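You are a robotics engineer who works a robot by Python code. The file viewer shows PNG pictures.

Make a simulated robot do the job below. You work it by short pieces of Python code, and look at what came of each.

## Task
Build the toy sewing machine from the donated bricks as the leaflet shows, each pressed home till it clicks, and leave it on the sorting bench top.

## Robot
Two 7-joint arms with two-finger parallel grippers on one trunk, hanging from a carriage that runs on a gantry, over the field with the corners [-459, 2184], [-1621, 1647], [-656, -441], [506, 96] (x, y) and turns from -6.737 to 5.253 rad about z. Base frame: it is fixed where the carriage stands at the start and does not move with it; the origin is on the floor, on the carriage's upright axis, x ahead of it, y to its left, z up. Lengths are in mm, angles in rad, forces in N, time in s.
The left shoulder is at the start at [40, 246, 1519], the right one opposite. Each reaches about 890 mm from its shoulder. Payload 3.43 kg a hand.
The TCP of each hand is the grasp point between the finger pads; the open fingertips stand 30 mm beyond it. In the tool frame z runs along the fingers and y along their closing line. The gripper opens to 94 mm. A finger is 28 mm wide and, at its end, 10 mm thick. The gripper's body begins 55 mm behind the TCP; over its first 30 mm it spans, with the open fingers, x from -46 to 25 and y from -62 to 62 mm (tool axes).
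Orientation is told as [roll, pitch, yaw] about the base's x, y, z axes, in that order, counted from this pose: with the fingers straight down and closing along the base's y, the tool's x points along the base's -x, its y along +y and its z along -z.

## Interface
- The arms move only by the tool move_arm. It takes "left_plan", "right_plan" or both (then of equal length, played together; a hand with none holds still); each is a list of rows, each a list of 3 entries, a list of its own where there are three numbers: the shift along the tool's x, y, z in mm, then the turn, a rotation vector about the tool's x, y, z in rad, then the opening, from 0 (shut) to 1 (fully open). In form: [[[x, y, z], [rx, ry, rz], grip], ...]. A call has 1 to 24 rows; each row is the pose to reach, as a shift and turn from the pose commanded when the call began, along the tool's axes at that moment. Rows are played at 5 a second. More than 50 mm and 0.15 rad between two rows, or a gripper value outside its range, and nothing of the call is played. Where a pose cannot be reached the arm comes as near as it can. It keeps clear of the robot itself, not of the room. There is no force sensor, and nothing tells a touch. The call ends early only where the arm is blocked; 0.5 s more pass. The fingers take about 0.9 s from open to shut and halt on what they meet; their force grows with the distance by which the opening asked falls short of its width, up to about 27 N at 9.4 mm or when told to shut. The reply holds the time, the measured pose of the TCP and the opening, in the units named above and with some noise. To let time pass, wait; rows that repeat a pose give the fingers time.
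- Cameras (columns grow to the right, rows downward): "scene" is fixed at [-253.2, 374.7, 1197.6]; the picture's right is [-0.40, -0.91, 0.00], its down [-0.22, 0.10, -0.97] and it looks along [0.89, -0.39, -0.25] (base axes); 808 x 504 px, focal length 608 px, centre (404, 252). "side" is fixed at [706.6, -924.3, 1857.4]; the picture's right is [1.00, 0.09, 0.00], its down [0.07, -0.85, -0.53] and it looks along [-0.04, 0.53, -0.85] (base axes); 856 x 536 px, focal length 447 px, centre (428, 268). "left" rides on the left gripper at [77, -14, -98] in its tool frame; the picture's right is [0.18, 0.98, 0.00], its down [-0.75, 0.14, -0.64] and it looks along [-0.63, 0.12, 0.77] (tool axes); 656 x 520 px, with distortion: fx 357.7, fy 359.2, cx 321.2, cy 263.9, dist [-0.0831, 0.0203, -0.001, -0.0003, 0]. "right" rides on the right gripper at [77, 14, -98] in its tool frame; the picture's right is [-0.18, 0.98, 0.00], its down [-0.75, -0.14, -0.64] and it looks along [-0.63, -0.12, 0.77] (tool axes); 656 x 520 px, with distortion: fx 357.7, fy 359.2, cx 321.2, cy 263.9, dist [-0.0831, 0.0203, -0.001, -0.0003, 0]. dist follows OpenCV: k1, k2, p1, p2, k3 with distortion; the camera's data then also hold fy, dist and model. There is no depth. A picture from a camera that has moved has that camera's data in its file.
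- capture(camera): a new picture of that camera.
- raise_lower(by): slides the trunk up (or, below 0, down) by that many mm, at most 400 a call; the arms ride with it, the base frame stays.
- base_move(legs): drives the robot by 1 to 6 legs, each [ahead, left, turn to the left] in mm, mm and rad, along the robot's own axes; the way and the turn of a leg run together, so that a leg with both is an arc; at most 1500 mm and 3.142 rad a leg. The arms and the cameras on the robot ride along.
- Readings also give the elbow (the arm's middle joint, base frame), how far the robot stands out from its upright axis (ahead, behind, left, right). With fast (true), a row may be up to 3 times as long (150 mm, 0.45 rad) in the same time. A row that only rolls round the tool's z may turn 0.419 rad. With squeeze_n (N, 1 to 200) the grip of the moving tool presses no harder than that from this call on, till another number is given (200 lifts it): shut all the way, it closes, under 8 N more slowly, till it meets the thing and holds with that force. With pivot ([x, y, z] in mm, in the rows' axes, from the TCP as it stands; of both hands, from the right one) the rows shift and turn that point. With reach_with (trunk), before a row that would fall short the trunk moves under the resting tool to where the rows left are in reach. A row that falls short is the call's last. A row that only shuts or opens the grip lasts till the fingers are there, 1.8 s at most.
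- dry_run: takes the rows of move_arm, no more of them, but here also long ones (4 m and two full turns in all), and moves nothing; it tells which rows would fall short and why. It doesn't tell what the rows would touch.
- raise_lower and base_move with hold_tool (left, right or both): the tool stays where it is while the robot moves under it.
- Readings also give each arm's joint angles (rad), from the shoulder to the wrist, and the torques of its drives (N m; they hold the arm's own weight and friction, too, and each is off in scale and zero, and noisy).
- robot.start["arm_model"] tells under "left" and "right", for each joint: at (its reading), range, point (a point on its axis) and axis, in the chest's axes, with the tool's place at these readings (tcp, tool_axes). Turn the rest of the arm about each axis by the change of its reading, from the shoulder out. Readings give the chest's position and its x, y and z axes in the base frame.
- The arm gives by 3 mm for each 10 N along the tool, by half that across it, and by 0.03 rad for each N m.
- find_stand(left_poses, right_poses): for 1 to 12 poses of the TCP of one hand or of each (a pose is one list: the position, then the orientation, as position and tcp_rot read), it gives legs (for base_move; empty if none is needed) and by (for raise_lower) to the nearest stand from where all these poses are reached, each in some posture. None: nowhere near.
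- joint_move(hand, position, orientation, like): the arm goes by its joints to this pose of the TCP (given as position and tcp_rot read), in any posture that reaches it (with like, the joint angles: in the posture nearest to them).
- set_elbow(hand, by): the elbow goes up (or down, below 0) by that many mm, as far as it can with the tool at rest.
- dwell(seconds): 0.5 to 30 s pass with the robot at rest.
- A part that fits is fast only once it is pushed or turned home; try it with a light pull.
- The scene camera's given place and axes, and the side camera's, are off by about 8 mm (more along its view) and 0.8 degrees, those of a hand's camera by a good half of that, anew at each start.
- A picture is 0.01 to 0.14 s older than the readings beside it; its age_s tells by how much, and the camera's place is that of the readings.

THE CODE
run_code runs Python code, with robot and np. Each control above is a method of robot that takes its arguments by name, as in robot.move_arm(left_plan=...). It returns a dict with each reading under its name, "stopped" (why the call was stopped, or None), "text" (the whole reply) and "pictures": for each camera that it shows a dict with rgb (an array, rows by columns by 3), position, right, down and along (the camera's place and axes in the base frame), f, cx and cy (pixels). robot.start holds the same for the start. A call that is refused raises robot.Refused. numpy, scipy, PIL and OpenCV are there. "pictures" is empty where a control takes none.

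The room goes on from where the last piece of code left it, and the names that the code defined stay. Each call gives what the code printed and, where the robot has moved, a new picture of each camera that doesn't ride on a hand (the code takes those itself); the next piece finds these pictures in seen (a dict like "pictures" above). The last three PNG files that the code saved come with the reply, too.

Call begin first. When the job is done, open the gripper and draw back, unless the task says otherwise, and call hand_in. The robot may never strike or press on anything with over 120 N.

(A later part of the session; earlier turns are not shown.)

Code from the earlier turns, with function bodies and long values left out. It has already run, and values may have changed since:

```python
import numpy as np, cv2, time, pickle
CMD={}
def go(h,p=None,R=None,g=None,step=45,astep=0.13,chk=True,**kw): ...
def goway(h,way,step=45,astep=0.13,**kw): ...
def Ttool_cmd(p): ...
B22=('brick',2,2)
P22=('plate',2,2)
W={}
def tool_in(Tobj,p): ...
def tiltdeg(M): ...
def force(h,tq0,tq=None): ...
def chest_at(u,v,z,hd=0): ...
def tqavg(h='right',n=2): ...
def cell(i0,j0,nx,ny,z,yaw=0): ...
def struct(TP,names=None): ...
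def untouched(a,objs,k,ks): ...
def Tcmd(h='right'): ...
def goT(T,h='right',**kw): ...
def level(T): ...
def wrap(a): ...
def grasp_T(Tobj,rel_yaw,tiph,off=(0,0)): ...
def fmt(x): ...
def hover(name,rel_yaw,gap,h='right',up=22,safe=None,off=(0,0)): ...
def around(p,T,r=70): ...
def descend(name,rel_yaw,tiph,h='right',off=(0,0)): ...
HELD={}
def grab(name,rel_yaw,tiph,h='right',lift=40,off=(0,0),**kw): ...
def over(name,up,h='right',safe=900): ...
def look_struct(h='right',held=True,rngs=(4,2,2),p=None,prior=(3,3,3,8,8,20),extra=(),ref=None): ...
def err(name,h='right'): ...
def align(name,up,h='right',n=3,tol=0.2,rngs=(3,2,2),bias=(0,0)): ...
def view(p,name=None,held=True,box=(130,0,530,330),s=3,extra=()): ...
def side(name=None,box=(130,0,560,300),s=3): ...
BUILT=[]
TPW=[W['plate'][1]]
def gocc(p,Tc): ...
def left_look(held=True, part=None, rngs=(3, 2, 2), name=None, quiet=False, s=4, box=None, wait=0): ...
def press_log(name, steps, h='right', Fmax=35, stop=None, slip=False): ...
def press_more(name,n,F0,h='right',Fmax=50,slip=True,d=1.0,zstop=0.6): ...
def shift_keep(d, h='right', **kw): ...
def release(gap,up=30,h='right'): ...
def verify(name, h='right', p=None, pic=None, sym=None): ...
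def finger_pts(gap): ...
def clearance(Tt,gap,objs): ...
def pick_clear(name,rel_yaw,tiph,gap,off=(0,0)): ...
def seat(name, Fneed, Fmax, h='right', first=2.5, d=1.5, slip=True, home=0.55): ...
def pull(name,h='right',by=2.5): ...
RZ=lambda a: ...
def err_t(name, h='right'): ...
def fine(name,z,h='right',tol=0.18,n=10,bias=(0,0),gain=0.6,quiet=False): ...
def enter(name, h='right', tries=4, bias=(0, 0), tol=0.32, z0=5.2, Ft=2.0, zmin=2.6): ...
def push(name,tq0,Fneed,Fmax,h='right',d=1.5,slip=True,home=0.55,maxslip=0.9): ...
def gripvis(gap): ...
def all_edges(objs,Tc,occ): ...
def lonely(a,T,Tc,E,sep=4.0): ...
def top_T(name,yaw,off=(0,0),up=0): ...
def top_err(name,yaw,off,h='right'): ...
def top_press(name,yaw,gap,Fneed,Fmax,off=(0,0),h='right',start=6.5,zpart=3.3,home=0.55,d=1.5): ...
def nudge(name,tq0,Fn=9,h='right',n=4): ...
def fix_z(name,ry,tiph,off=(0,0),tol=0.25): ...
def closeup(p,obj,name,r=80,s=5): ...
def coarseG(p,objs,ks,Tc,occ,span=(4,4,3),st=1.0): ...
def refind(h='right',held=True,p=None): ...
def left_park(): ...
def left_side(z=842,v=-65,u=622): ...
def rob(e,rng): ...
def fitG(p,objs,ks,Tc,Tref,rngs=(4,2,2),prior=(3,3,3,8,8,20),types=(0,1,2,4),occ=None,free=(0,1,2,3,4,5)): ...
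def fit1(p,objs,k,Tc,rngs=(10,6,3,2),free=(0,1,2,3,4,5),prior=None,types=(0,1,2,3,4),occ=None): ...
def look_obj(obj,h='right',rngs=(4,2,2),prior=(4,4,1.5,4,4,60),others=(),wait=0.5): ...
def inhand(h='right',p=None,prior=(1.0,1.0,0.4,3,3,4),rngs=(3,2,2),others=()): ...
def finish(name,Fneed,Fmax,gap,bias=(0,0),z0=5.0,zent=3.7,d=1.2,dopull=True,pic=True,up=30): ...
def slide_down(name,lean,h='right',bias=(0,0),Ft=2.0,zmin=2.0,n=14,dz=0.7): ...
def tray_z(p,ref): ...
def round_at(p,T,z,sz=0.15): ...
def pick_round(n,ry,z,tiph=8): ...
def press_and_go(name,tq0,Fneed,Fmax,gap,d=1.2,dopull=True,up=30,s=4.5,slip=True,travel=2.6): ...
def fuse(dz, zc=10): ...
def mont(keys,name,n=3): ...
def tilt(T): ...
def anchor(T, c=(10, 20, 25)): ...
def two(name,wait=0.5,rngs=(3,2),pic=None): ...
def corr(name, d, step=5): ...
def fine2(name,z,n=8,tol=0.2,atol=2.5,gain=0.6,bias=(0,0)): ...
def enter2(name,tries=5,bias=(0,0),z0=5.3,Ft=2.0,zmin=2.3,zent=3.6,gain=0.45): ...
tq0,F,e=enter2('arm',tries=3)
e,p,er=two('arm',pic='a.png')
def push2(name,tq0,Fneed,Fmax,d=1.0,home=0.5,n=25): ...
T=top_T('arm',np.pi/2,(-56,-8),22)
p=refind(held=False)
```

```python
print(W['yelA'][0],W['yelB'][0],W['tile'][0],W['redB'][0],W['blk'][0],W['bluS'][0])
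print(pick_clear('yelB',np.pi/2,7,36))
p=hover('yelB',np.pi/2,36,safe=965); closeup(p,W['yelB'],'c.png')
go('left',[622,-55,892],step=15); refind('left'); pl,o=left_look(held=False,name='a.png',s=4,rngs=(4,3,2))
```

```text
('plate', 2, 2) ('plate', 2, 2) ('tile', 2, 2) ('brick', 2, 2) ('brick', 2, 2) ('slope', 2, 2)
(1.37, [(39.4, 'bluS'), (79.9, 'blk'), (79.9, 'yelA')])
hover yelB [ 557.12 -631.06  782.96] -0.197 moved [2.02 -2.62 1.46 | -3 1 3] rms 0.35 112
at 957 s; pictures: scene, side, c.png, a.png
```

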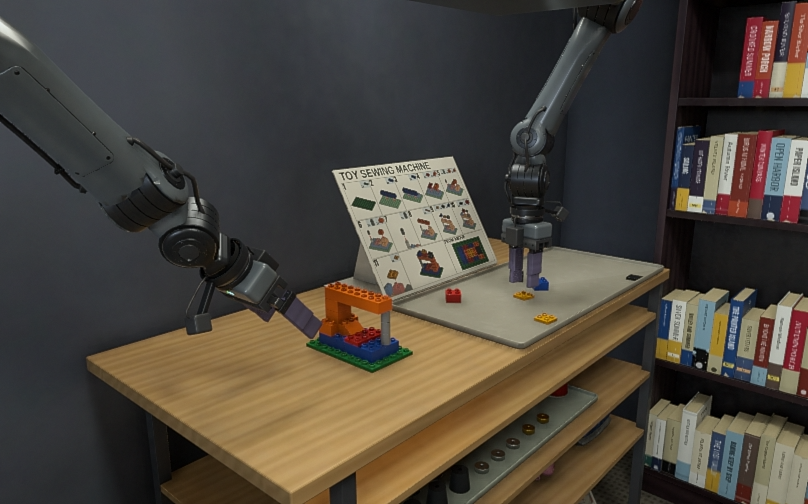

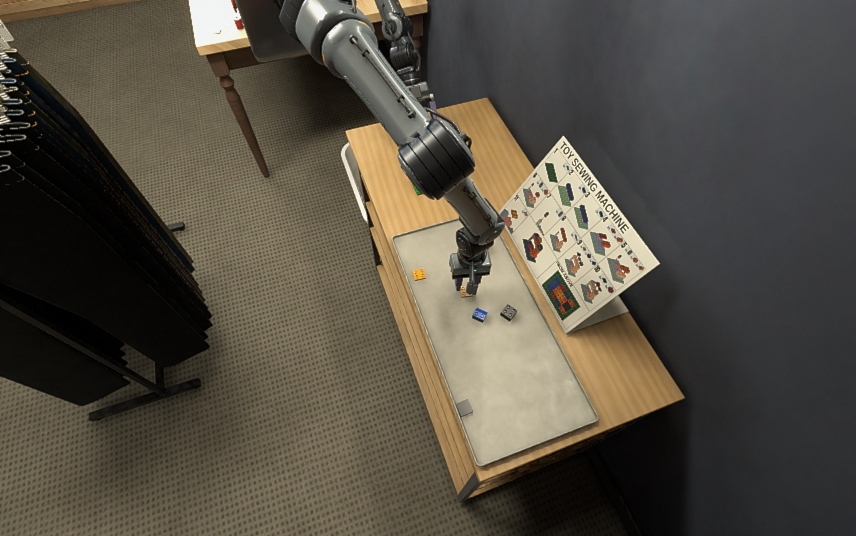

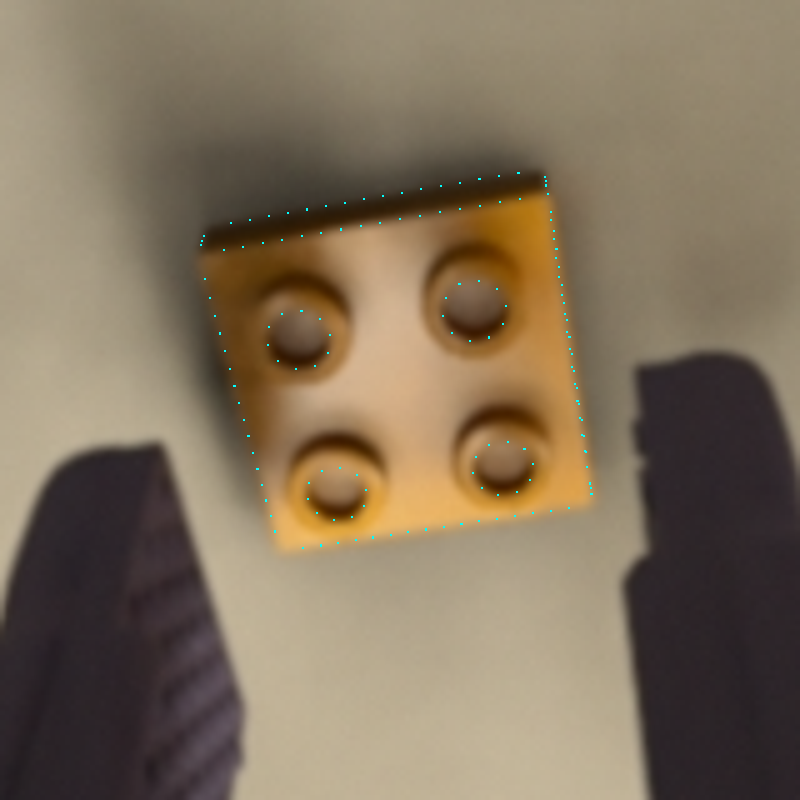

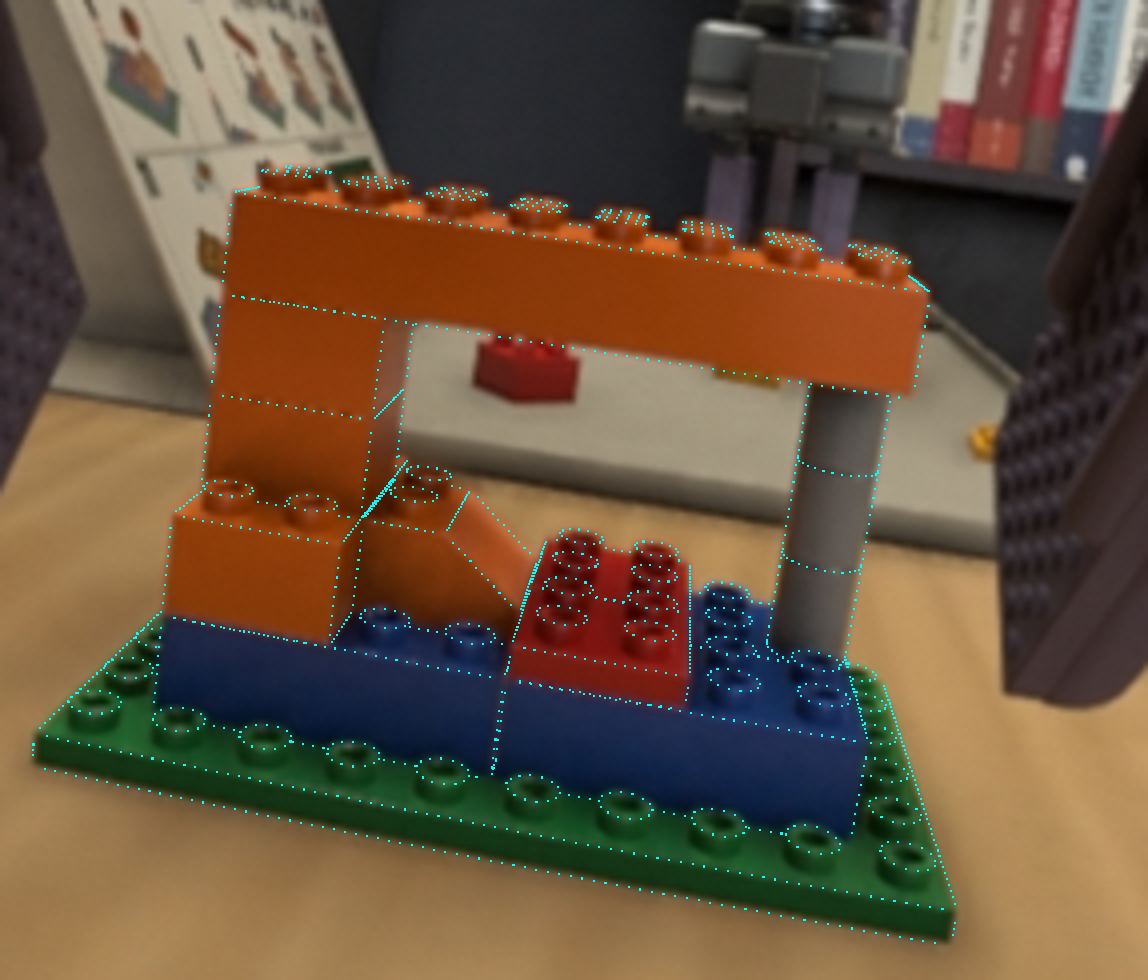

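```python
p=descend('yelB',np.pi/2,7.2); fix_z('yelB',np.pi/2,7.2)
p=grab('yelB',np.pi/2,7.2,lift=50); closeup(p,(P22,Ttool_cmd(p)@HELD['M']),'c.png')
```

```text
at grasp: tool off by [-0.30 0.10 -0.15 | 0 0 -4] rms 0.26 96
in hand vs ideal [0.00 -0.44 0.04 | 0 0 -2] rms 0.36 74 gap 24.7
at 963 s; pictures: scene, side, c.png
```

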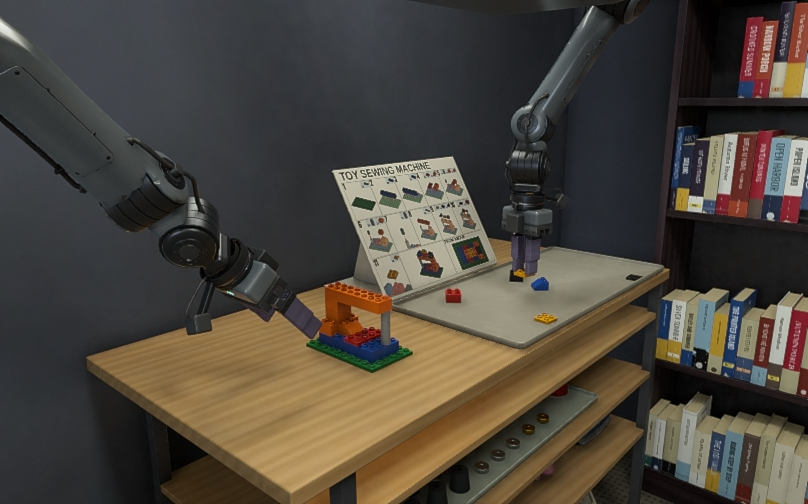

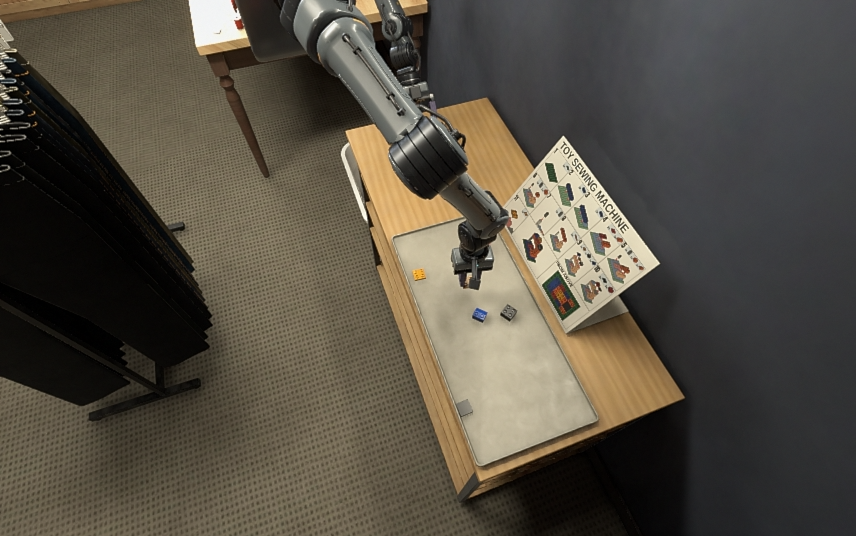

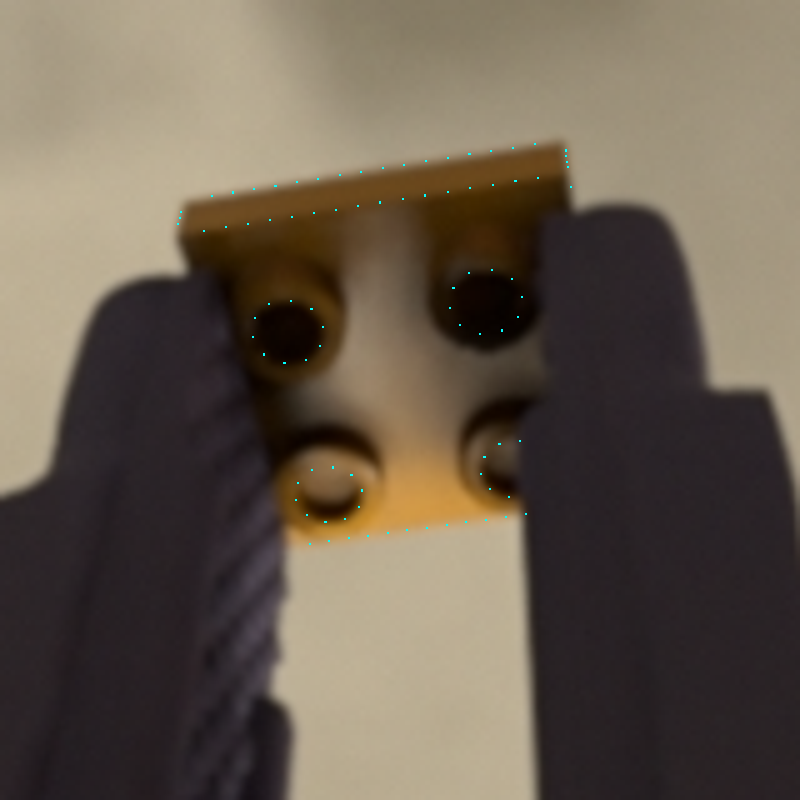

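```python
W.pop('yelB')
over('y1',16,safe=965); p=refind(); p=align('y1',8,n=1); view(p,'b.png'); pl,o=left_look(name='a.png',s=4.5,rngs=(4,3,2))
print(err_t('y1'),tilt(TPW[0]))
```

```text
refind [1. 1. 1.] rms 0.34 731 [ 623.25 -210.53  777.2 ] -0.001
 align [-1.07 -1.74 16.11 | 3 -6 -4] rms 0.35 731
 align [-0.33 0.19 7.26 | -2 1 -4] rms 0.35 715
 side view: part differs by [-0.17 0.01 0.38 | 0 -7 -0] rms 0.4 103 | struct rms 0.55 1612
[-0.48  0.02  7.26] [-0.1  3.   2.7]
at 969 s; pictures: scene, side, b.png, a.png
```

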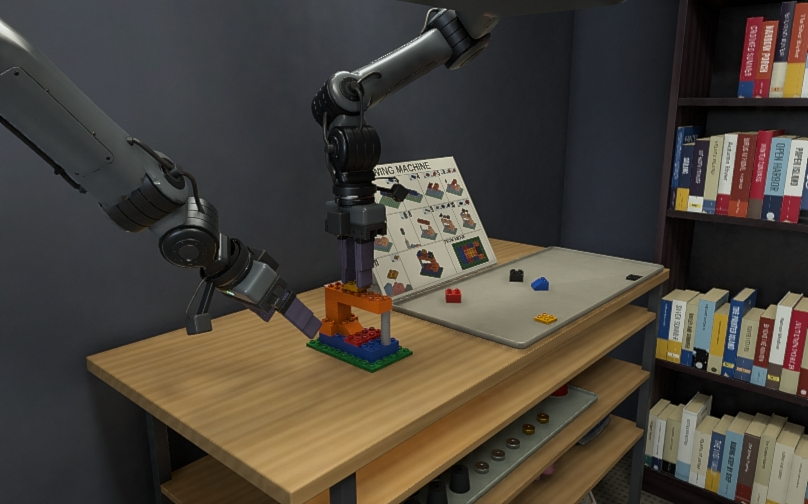

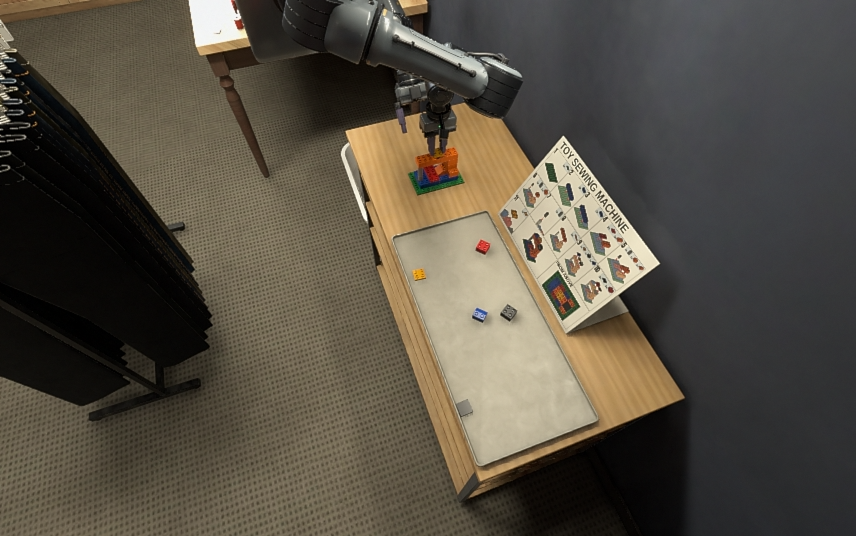

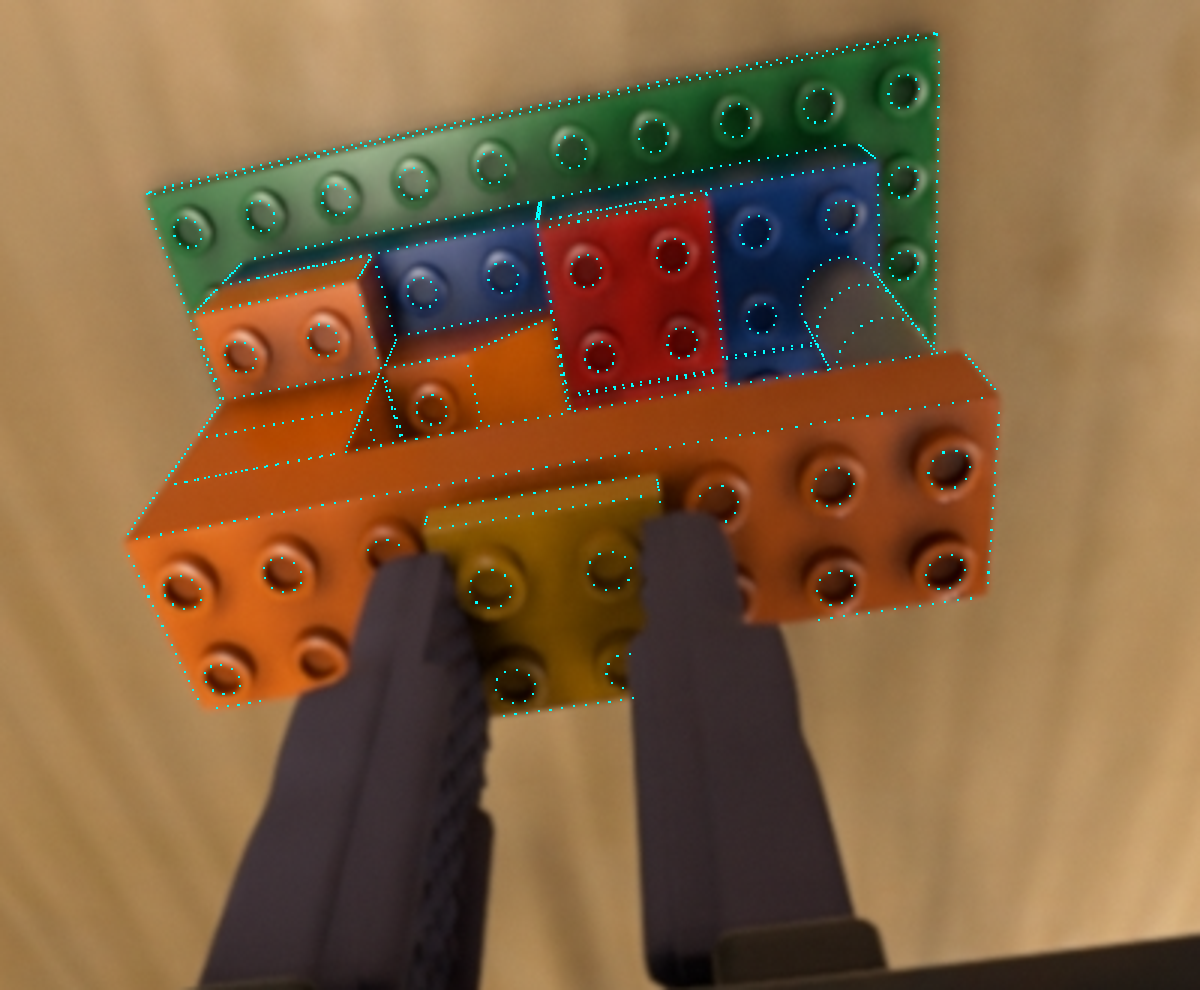

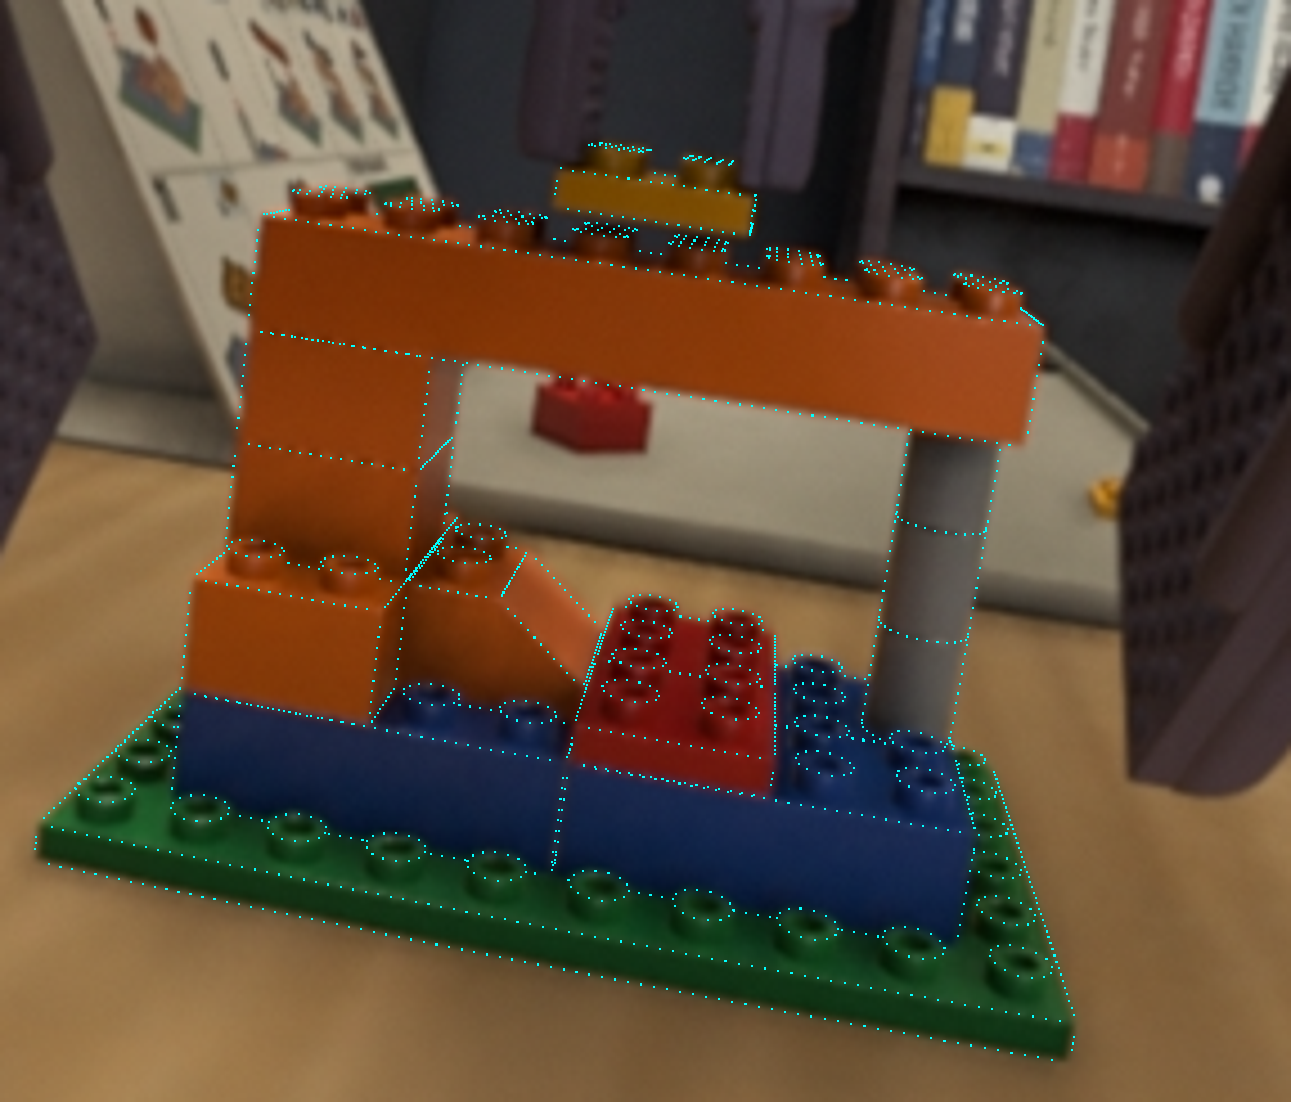

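```python
ok=finish('y1',21,27,34,bias=(0.05,0.0),dopull=False,d=1.0); print(ok,BUILT)
```

```text
fine (-0.48 -0.04 2.29) (0.26 0.66 0.25) (0.28 0.63 0.18) (-0.49 -0.09 0.22) (-0.45 -0.02 0.22) | [-0.25 0.15 5.22 | -3 1 -4] rms 0.36
 down (0.58 -0.26 4.54 F-0.1) (0.60 -0.28 4.54 F0.2) (-0.36 -0.07 3.56 F0.9) (-0.30 -0.05 3.14 F2.8)
   (-0.25 -0.06 3.06) F 4.0 give 1.7 slip 0.04 rms 0.34
   (-0.24 -0.04 2.76) F 7.3 give 2.4 slip 0.05 rms 0.36
   (-0.24 -0.02 2.53) F 10.7 give 3.2 slip 0.08 rms 0.36
   (-0.24 -0.02 1.66) F 12.2 give 3.3 slip 0.20 rms 0.35
   (-0.25 -0.04 0.70) F 11.0 give 3.4 slip 0.16 rms 0.36
   (-0.25 -0.06 -0.21) F 11.5 give 3.5 slip 0.10 rms 0.36
   (-0.24 -0.07 -0.21) F 14.0 give 4.5 slip 0.22 rms 0.37
   (-0.24 -0.05 -0.25) F 17.5 give 5.4 slip 0.17 rms 0.35
   (-0.24 -0.09 -0.33) F 20.5 give 6.3 slip 0.17 rms 0.35
   (-0.23 -0.09 -0.38) F 24.8 give 7.3 slip 0.20 rms 0.35
  unloaded [-0.09 0.08 -0.37 | -0 2 -0] F [-0.4 -0.3  0.5] HOME
verify y1 [-0.05 -0.04 0.02 | 7 1 -2] rms 0.24 138 | rest 0.34 706 plate at [ 622.75 -210.22  777.77] 0.002
True ['A', 'B', 'C', 'D', 'r1', 'r2', 'o24', 'oS', 'o1', 'n1', 'n2', 'o2', 'n3', 'arm', 'y1']
at 991 s; pictures: scene, side, b.png, a.png
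```

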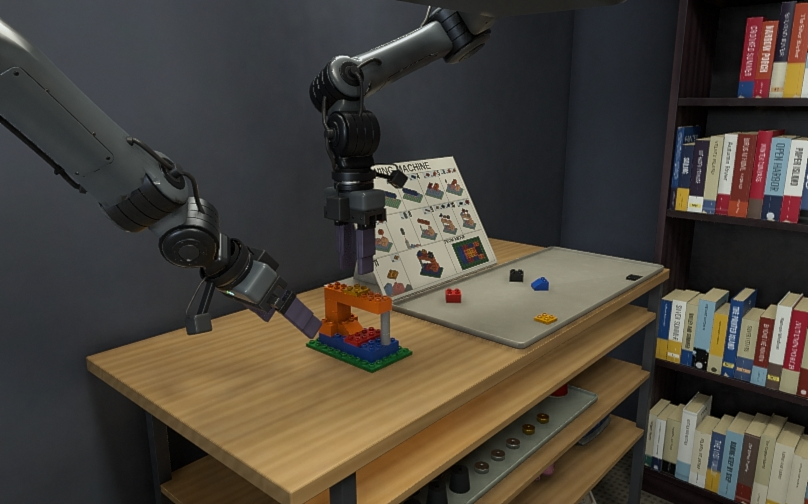

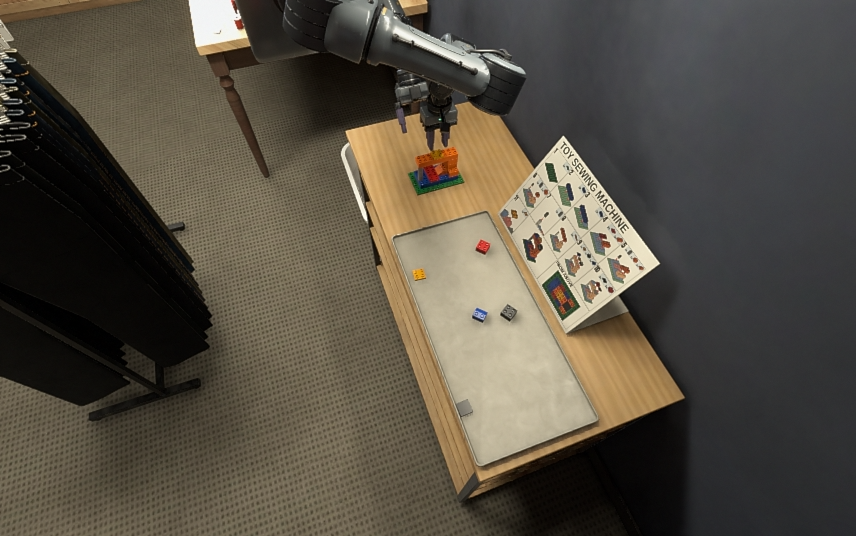

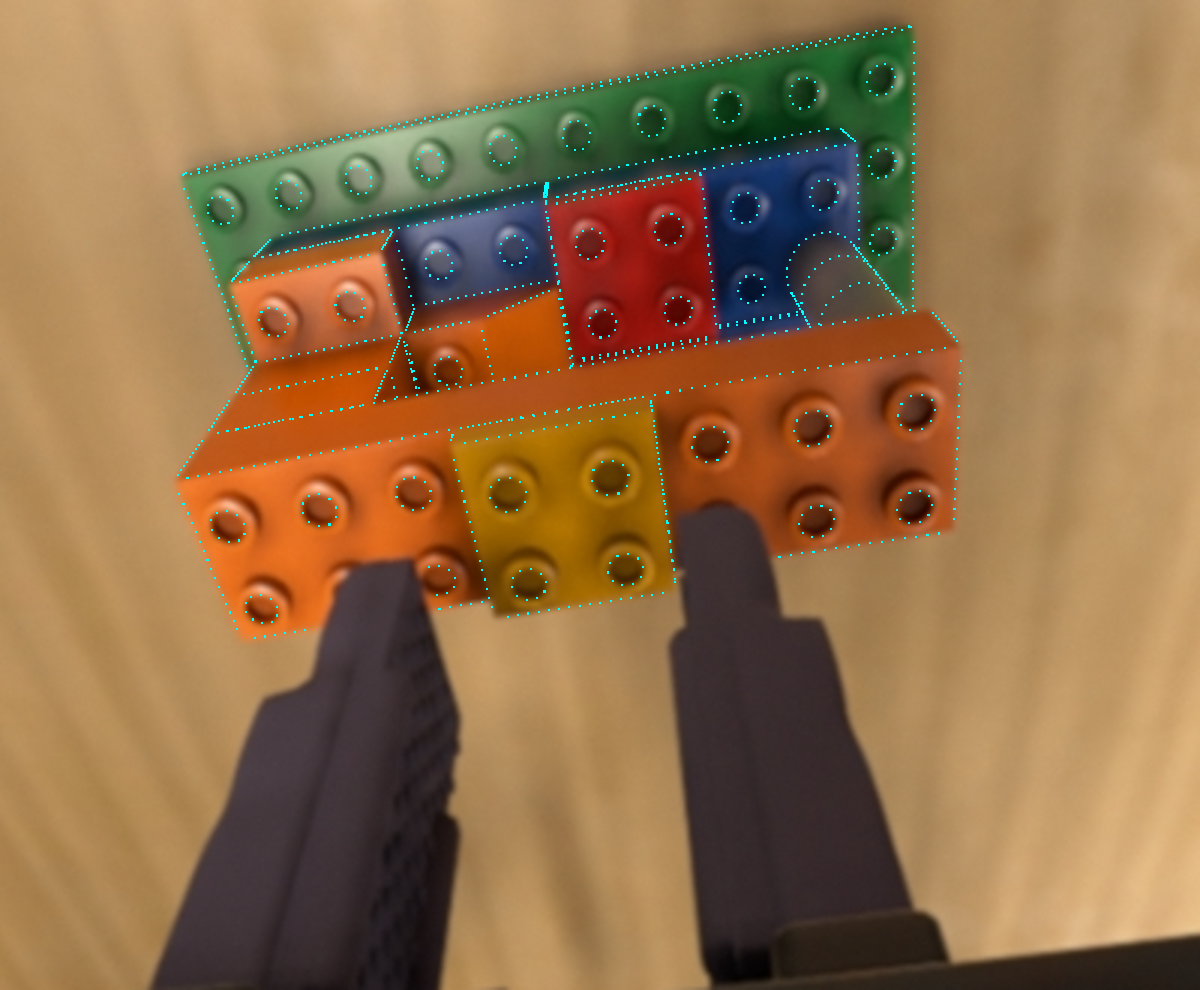

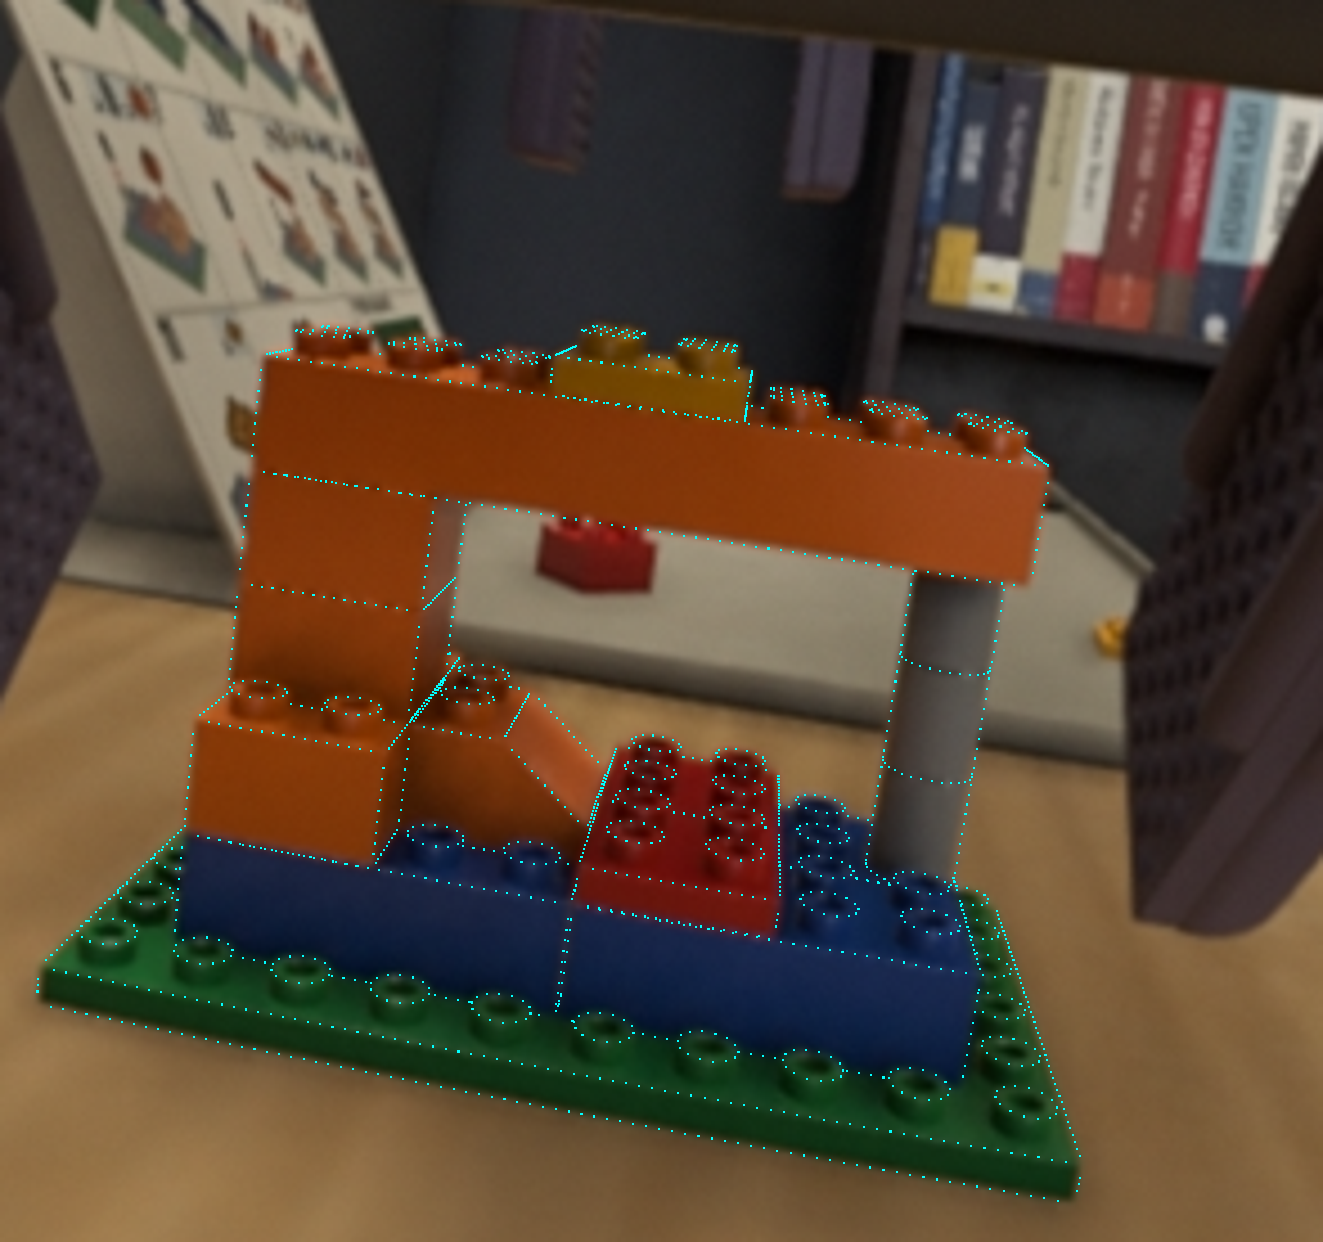

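```python
print(pick_clear('blk',0,8,46))
p=hover('blk',0,46,safe=975); closeup(p,W['blk'],'c.png')
```

```text
(0.54, [(20.7, 'bluS'), (157.4, 'redB'), (202.2, 'yelA')])
hover blk [ 636.66 -730.05  781.85] 0.547 moved [1.41 0.04 0.35 | -1 -1 7] rms 0.2 84
at 996 s; pictures: scene, side, c.png
```

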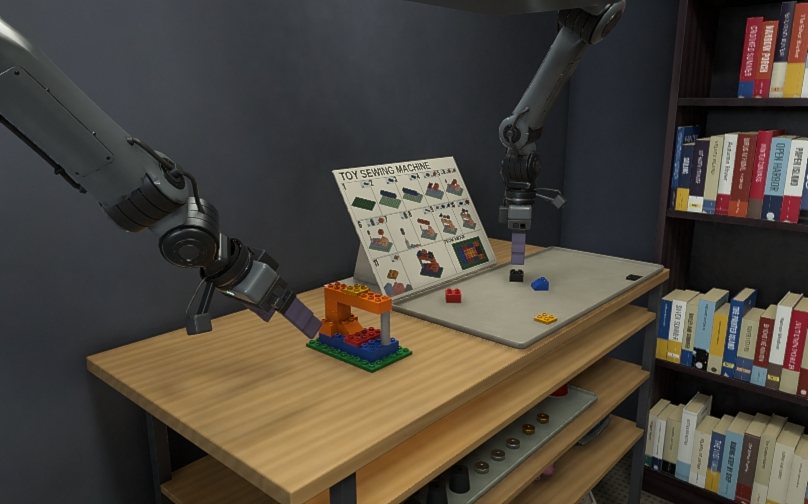

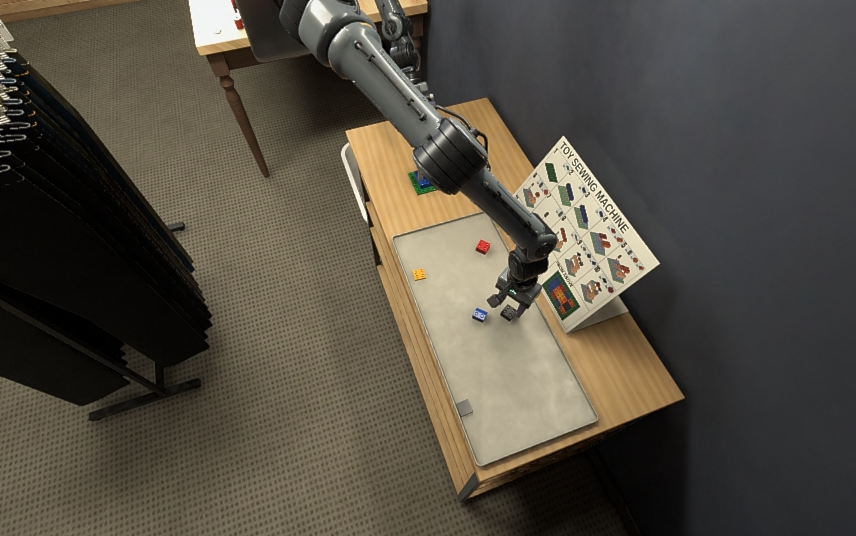

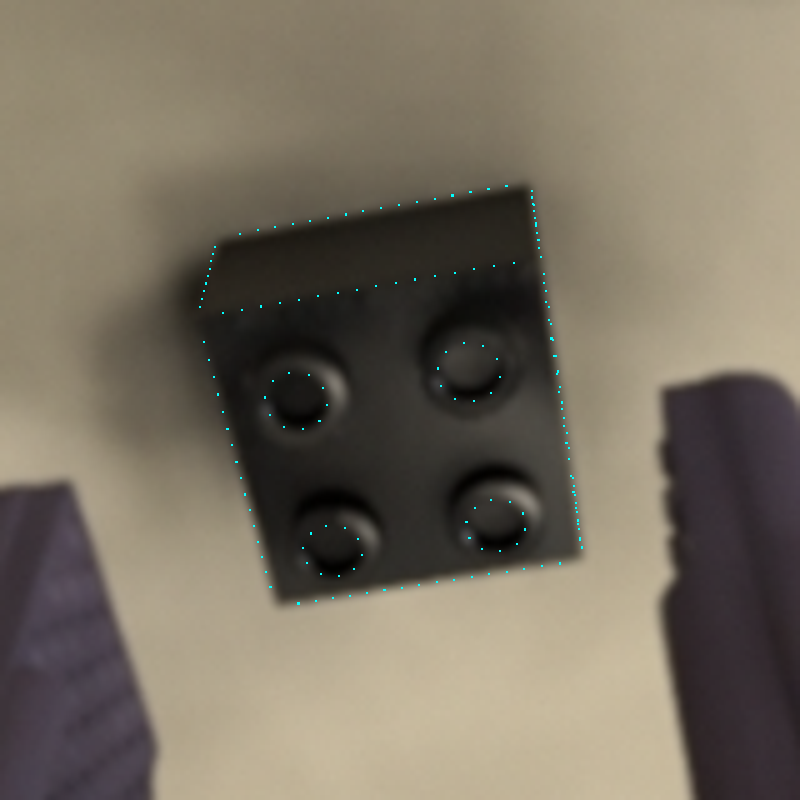

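```python
p=descend('blk',0,8); fix_z('blk',0,8,tol=0.5)
p=grab('blk',0,8,lift=60); W.pop('blk'); closeup(p,(B22,Ttool_cmd(p)@HELD['M']),'c.png'); HELD['sym']=RZ(np.pi/2)
go('right',[600,-680,975],step=35)
over('k',16,safe=975); p=refind(); p=align('k',8,n=1); view(p,'b.png'); pl,o=left_look(name='a.png',s=4.5,rngs=(4,3,2))
print(err_t('k'))
```

```text
at grasp: tool off by [-0.16 -0.55 -0.15 | 0 0 -3] rms 0.28 64
in hand vs ideal [0.36 -0.14 0.13 | -0 -0 1] rms 0.33 54 gap 30.3
 refind [1. 0. 0.] rms 0.39 753 [ 623.79 -210.56  777.8 ] 0.001
 align [0.34 0.93 16.02 | 1 -0 1] rms 0.37 746
 align [-0.12 -1.02 8.61 | 1 -1 1] rms 0.36 761
 side view: part differs by [-0.44 -0.00 0.33 | 0 4 0] rms 0.34 53 | struct rms 0.58 1605
[ 0.87 -0.29  8.61]
at 1010 s; pictures: scene, side, c.png, b.png, a.png
```

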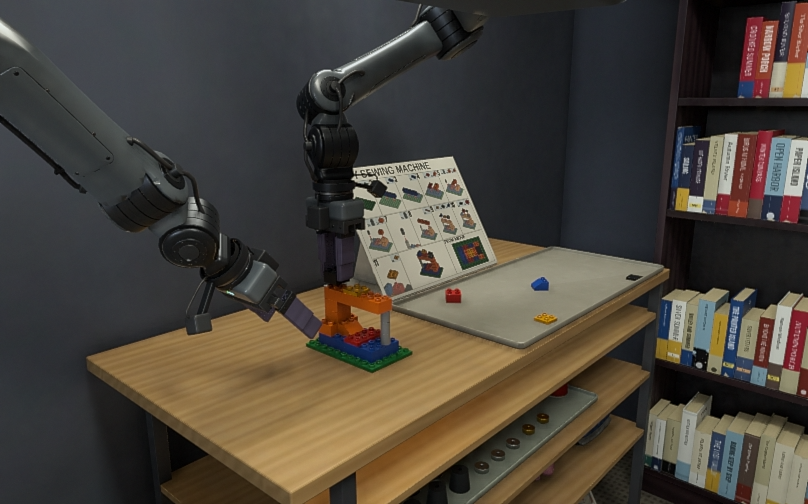

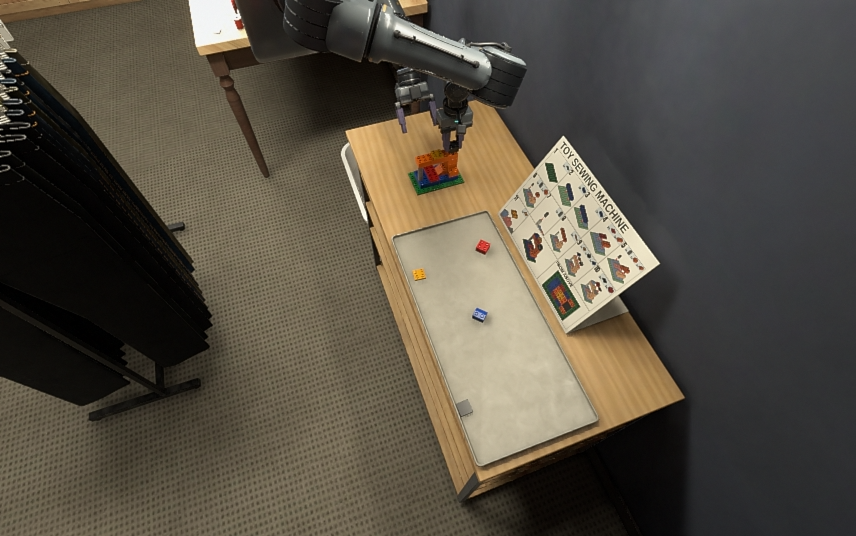

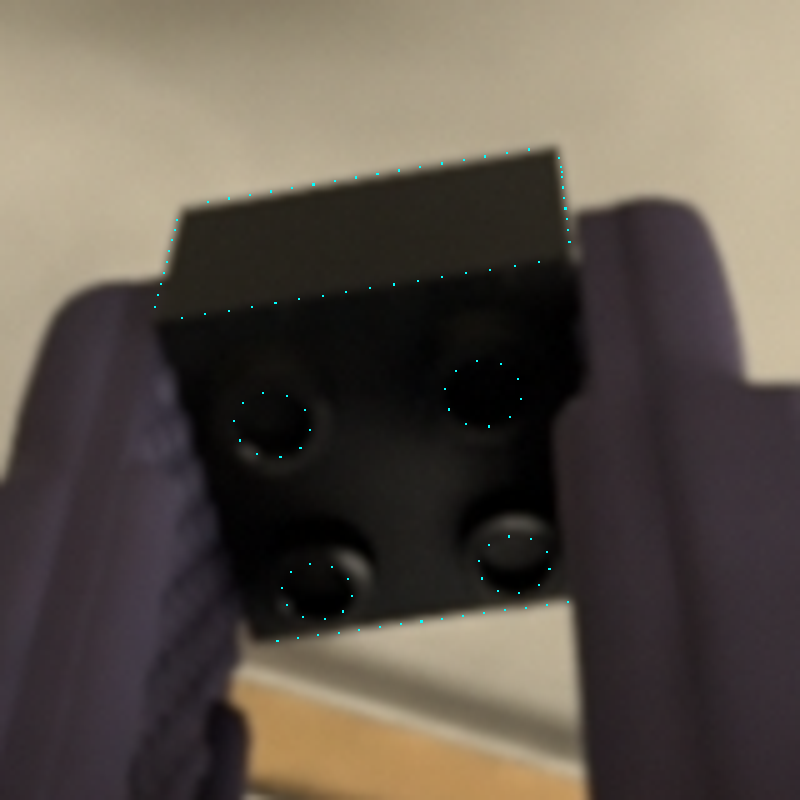

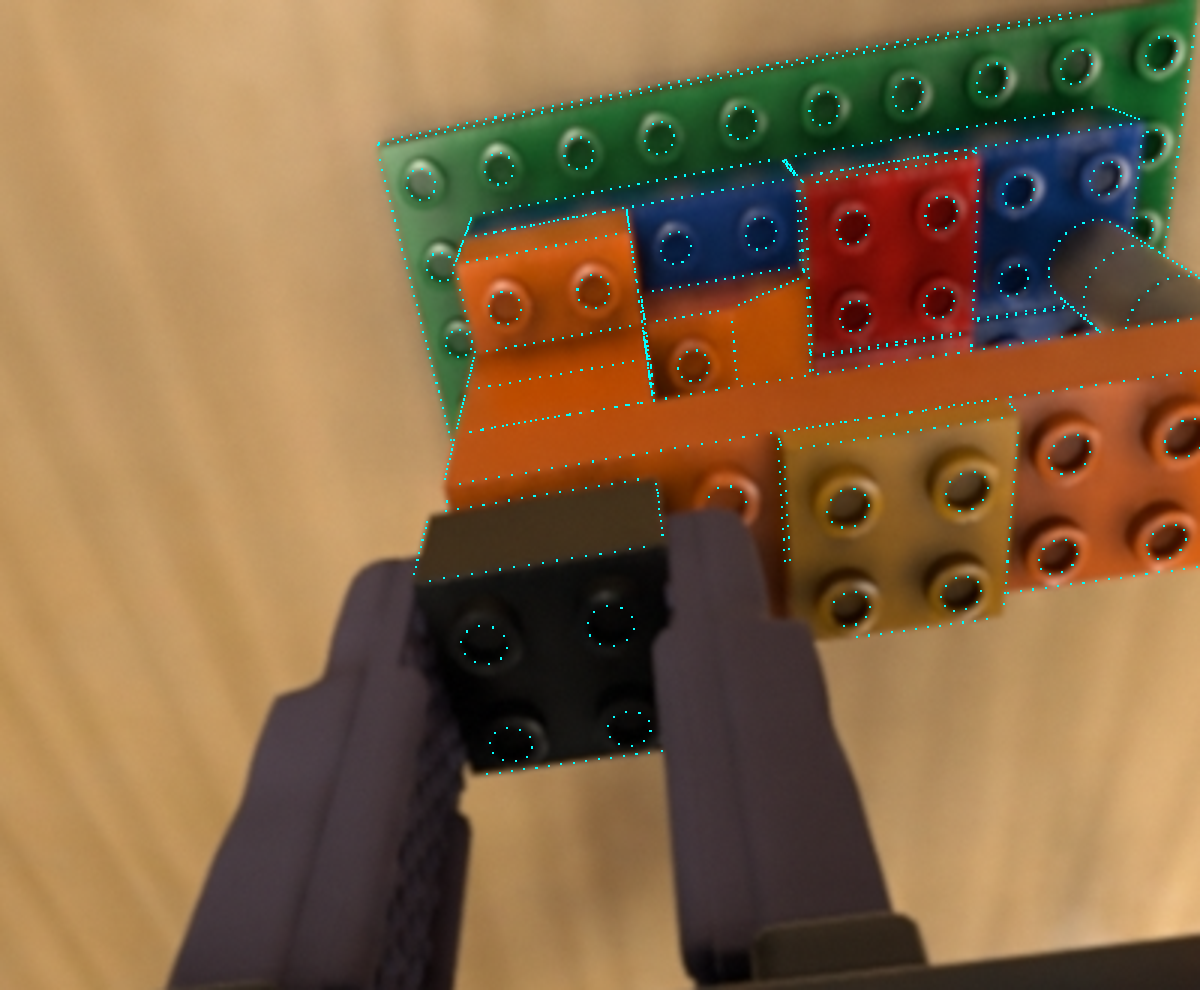

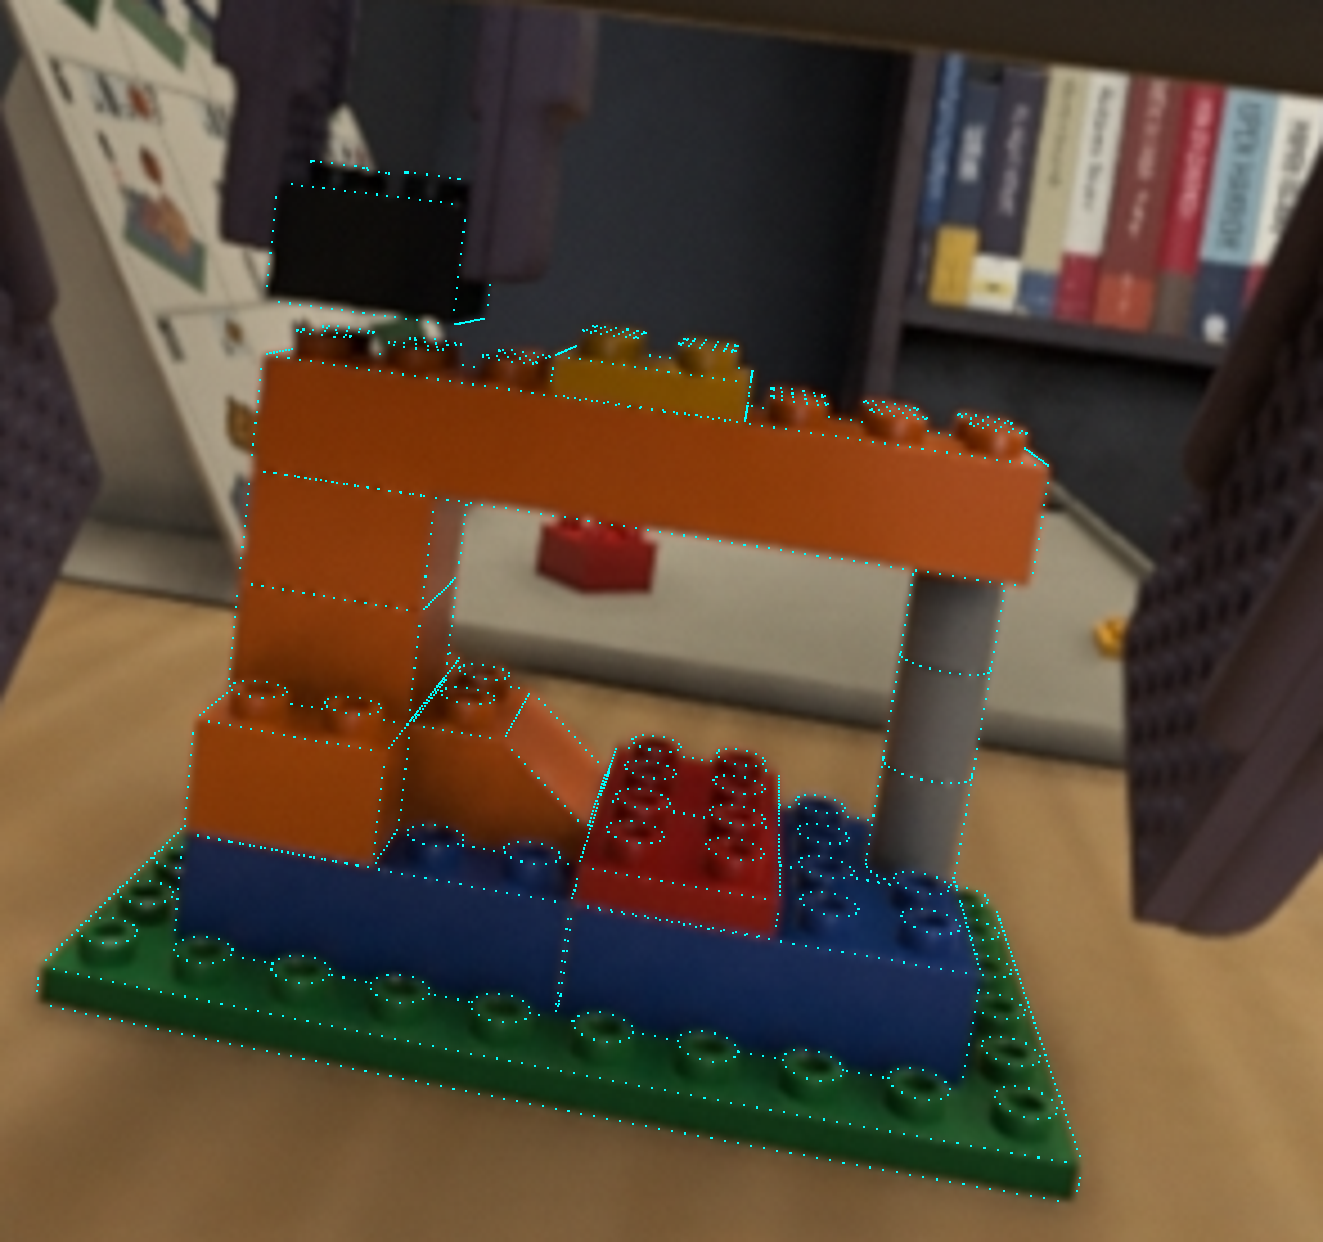

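```python
ok=finish('k',24,32,41,bias=(0.1,-0.05),dopull=False); print(ok,BUILT)
```

```text
fine (0.79 -0.32 3.61) (-0.63 -0.26 -0.44) (0.16 0.42 -0.45) (-0.54 -0.30 0.51) (0.47 -0.38 -0.18) | [-0.26 -0.72 4.82 | 0 -1 1] rms 0.35
 down (0.48 -0.37 4.83 F-0.8) (-0.25 0.40 3.76 F-1.1) (-0.11 0.06 3.13 F-0.3) (-0.11 0.07 3.11 F-0.4) (-0.09 0.08 3.02 F2.4)
   (0.02 0.09 2.80) F 6.0 give 1.7 slip -0.01 rms 0.37
   (0.02 0.11 2.56) F 8.7 give 2.7 slip 0.01 rms 0.36
   (0.01 0.03 2.06) F 11.7 give 3.4 slip -0.01 rms 0.4
   (0.02 0.16 0.15) F 10.0 give 2.7 slip 0.06 rms 0.35
   (0.03 0.14 -0.34) F 11.3 give 3.4 slip 0.06 rms 0.36
   (0.03 0.13 -0.34) F 15.0 give 4.6 slip 0.07 rms 0.35
   (0.04 0.12 -0.35) F 19.8 give 5.8 slip 0.06 rms 0.34
   (0.03 0.14 -0.34) F 22.3 give 7.0 slip 0.07 rms 0.35
   (0.05 0.14 -0.36) F 28.9 give 8.2 slip 0.08 rms 0.36
  unloaded [0.29 -0.19 -0.33 | 2 -0 1] F [-0.3 -0.3  3.3] HOME
verify k [0.09 -0.01 0.02 | -2 2 1] rms 0.25 78 | rest 0.37 713 plate at [ 623.71 -209.36  777.62] -0.001
True ['A', 'B', 'C', 'D', 'r1', 'r2', 'o24', 'oS', 'o1', 'n1', 'n2', 'o2', 'n3', 'arm', 'y1', 'k']
at 1033 s; pictures: scene, side, b.png, a.png
```

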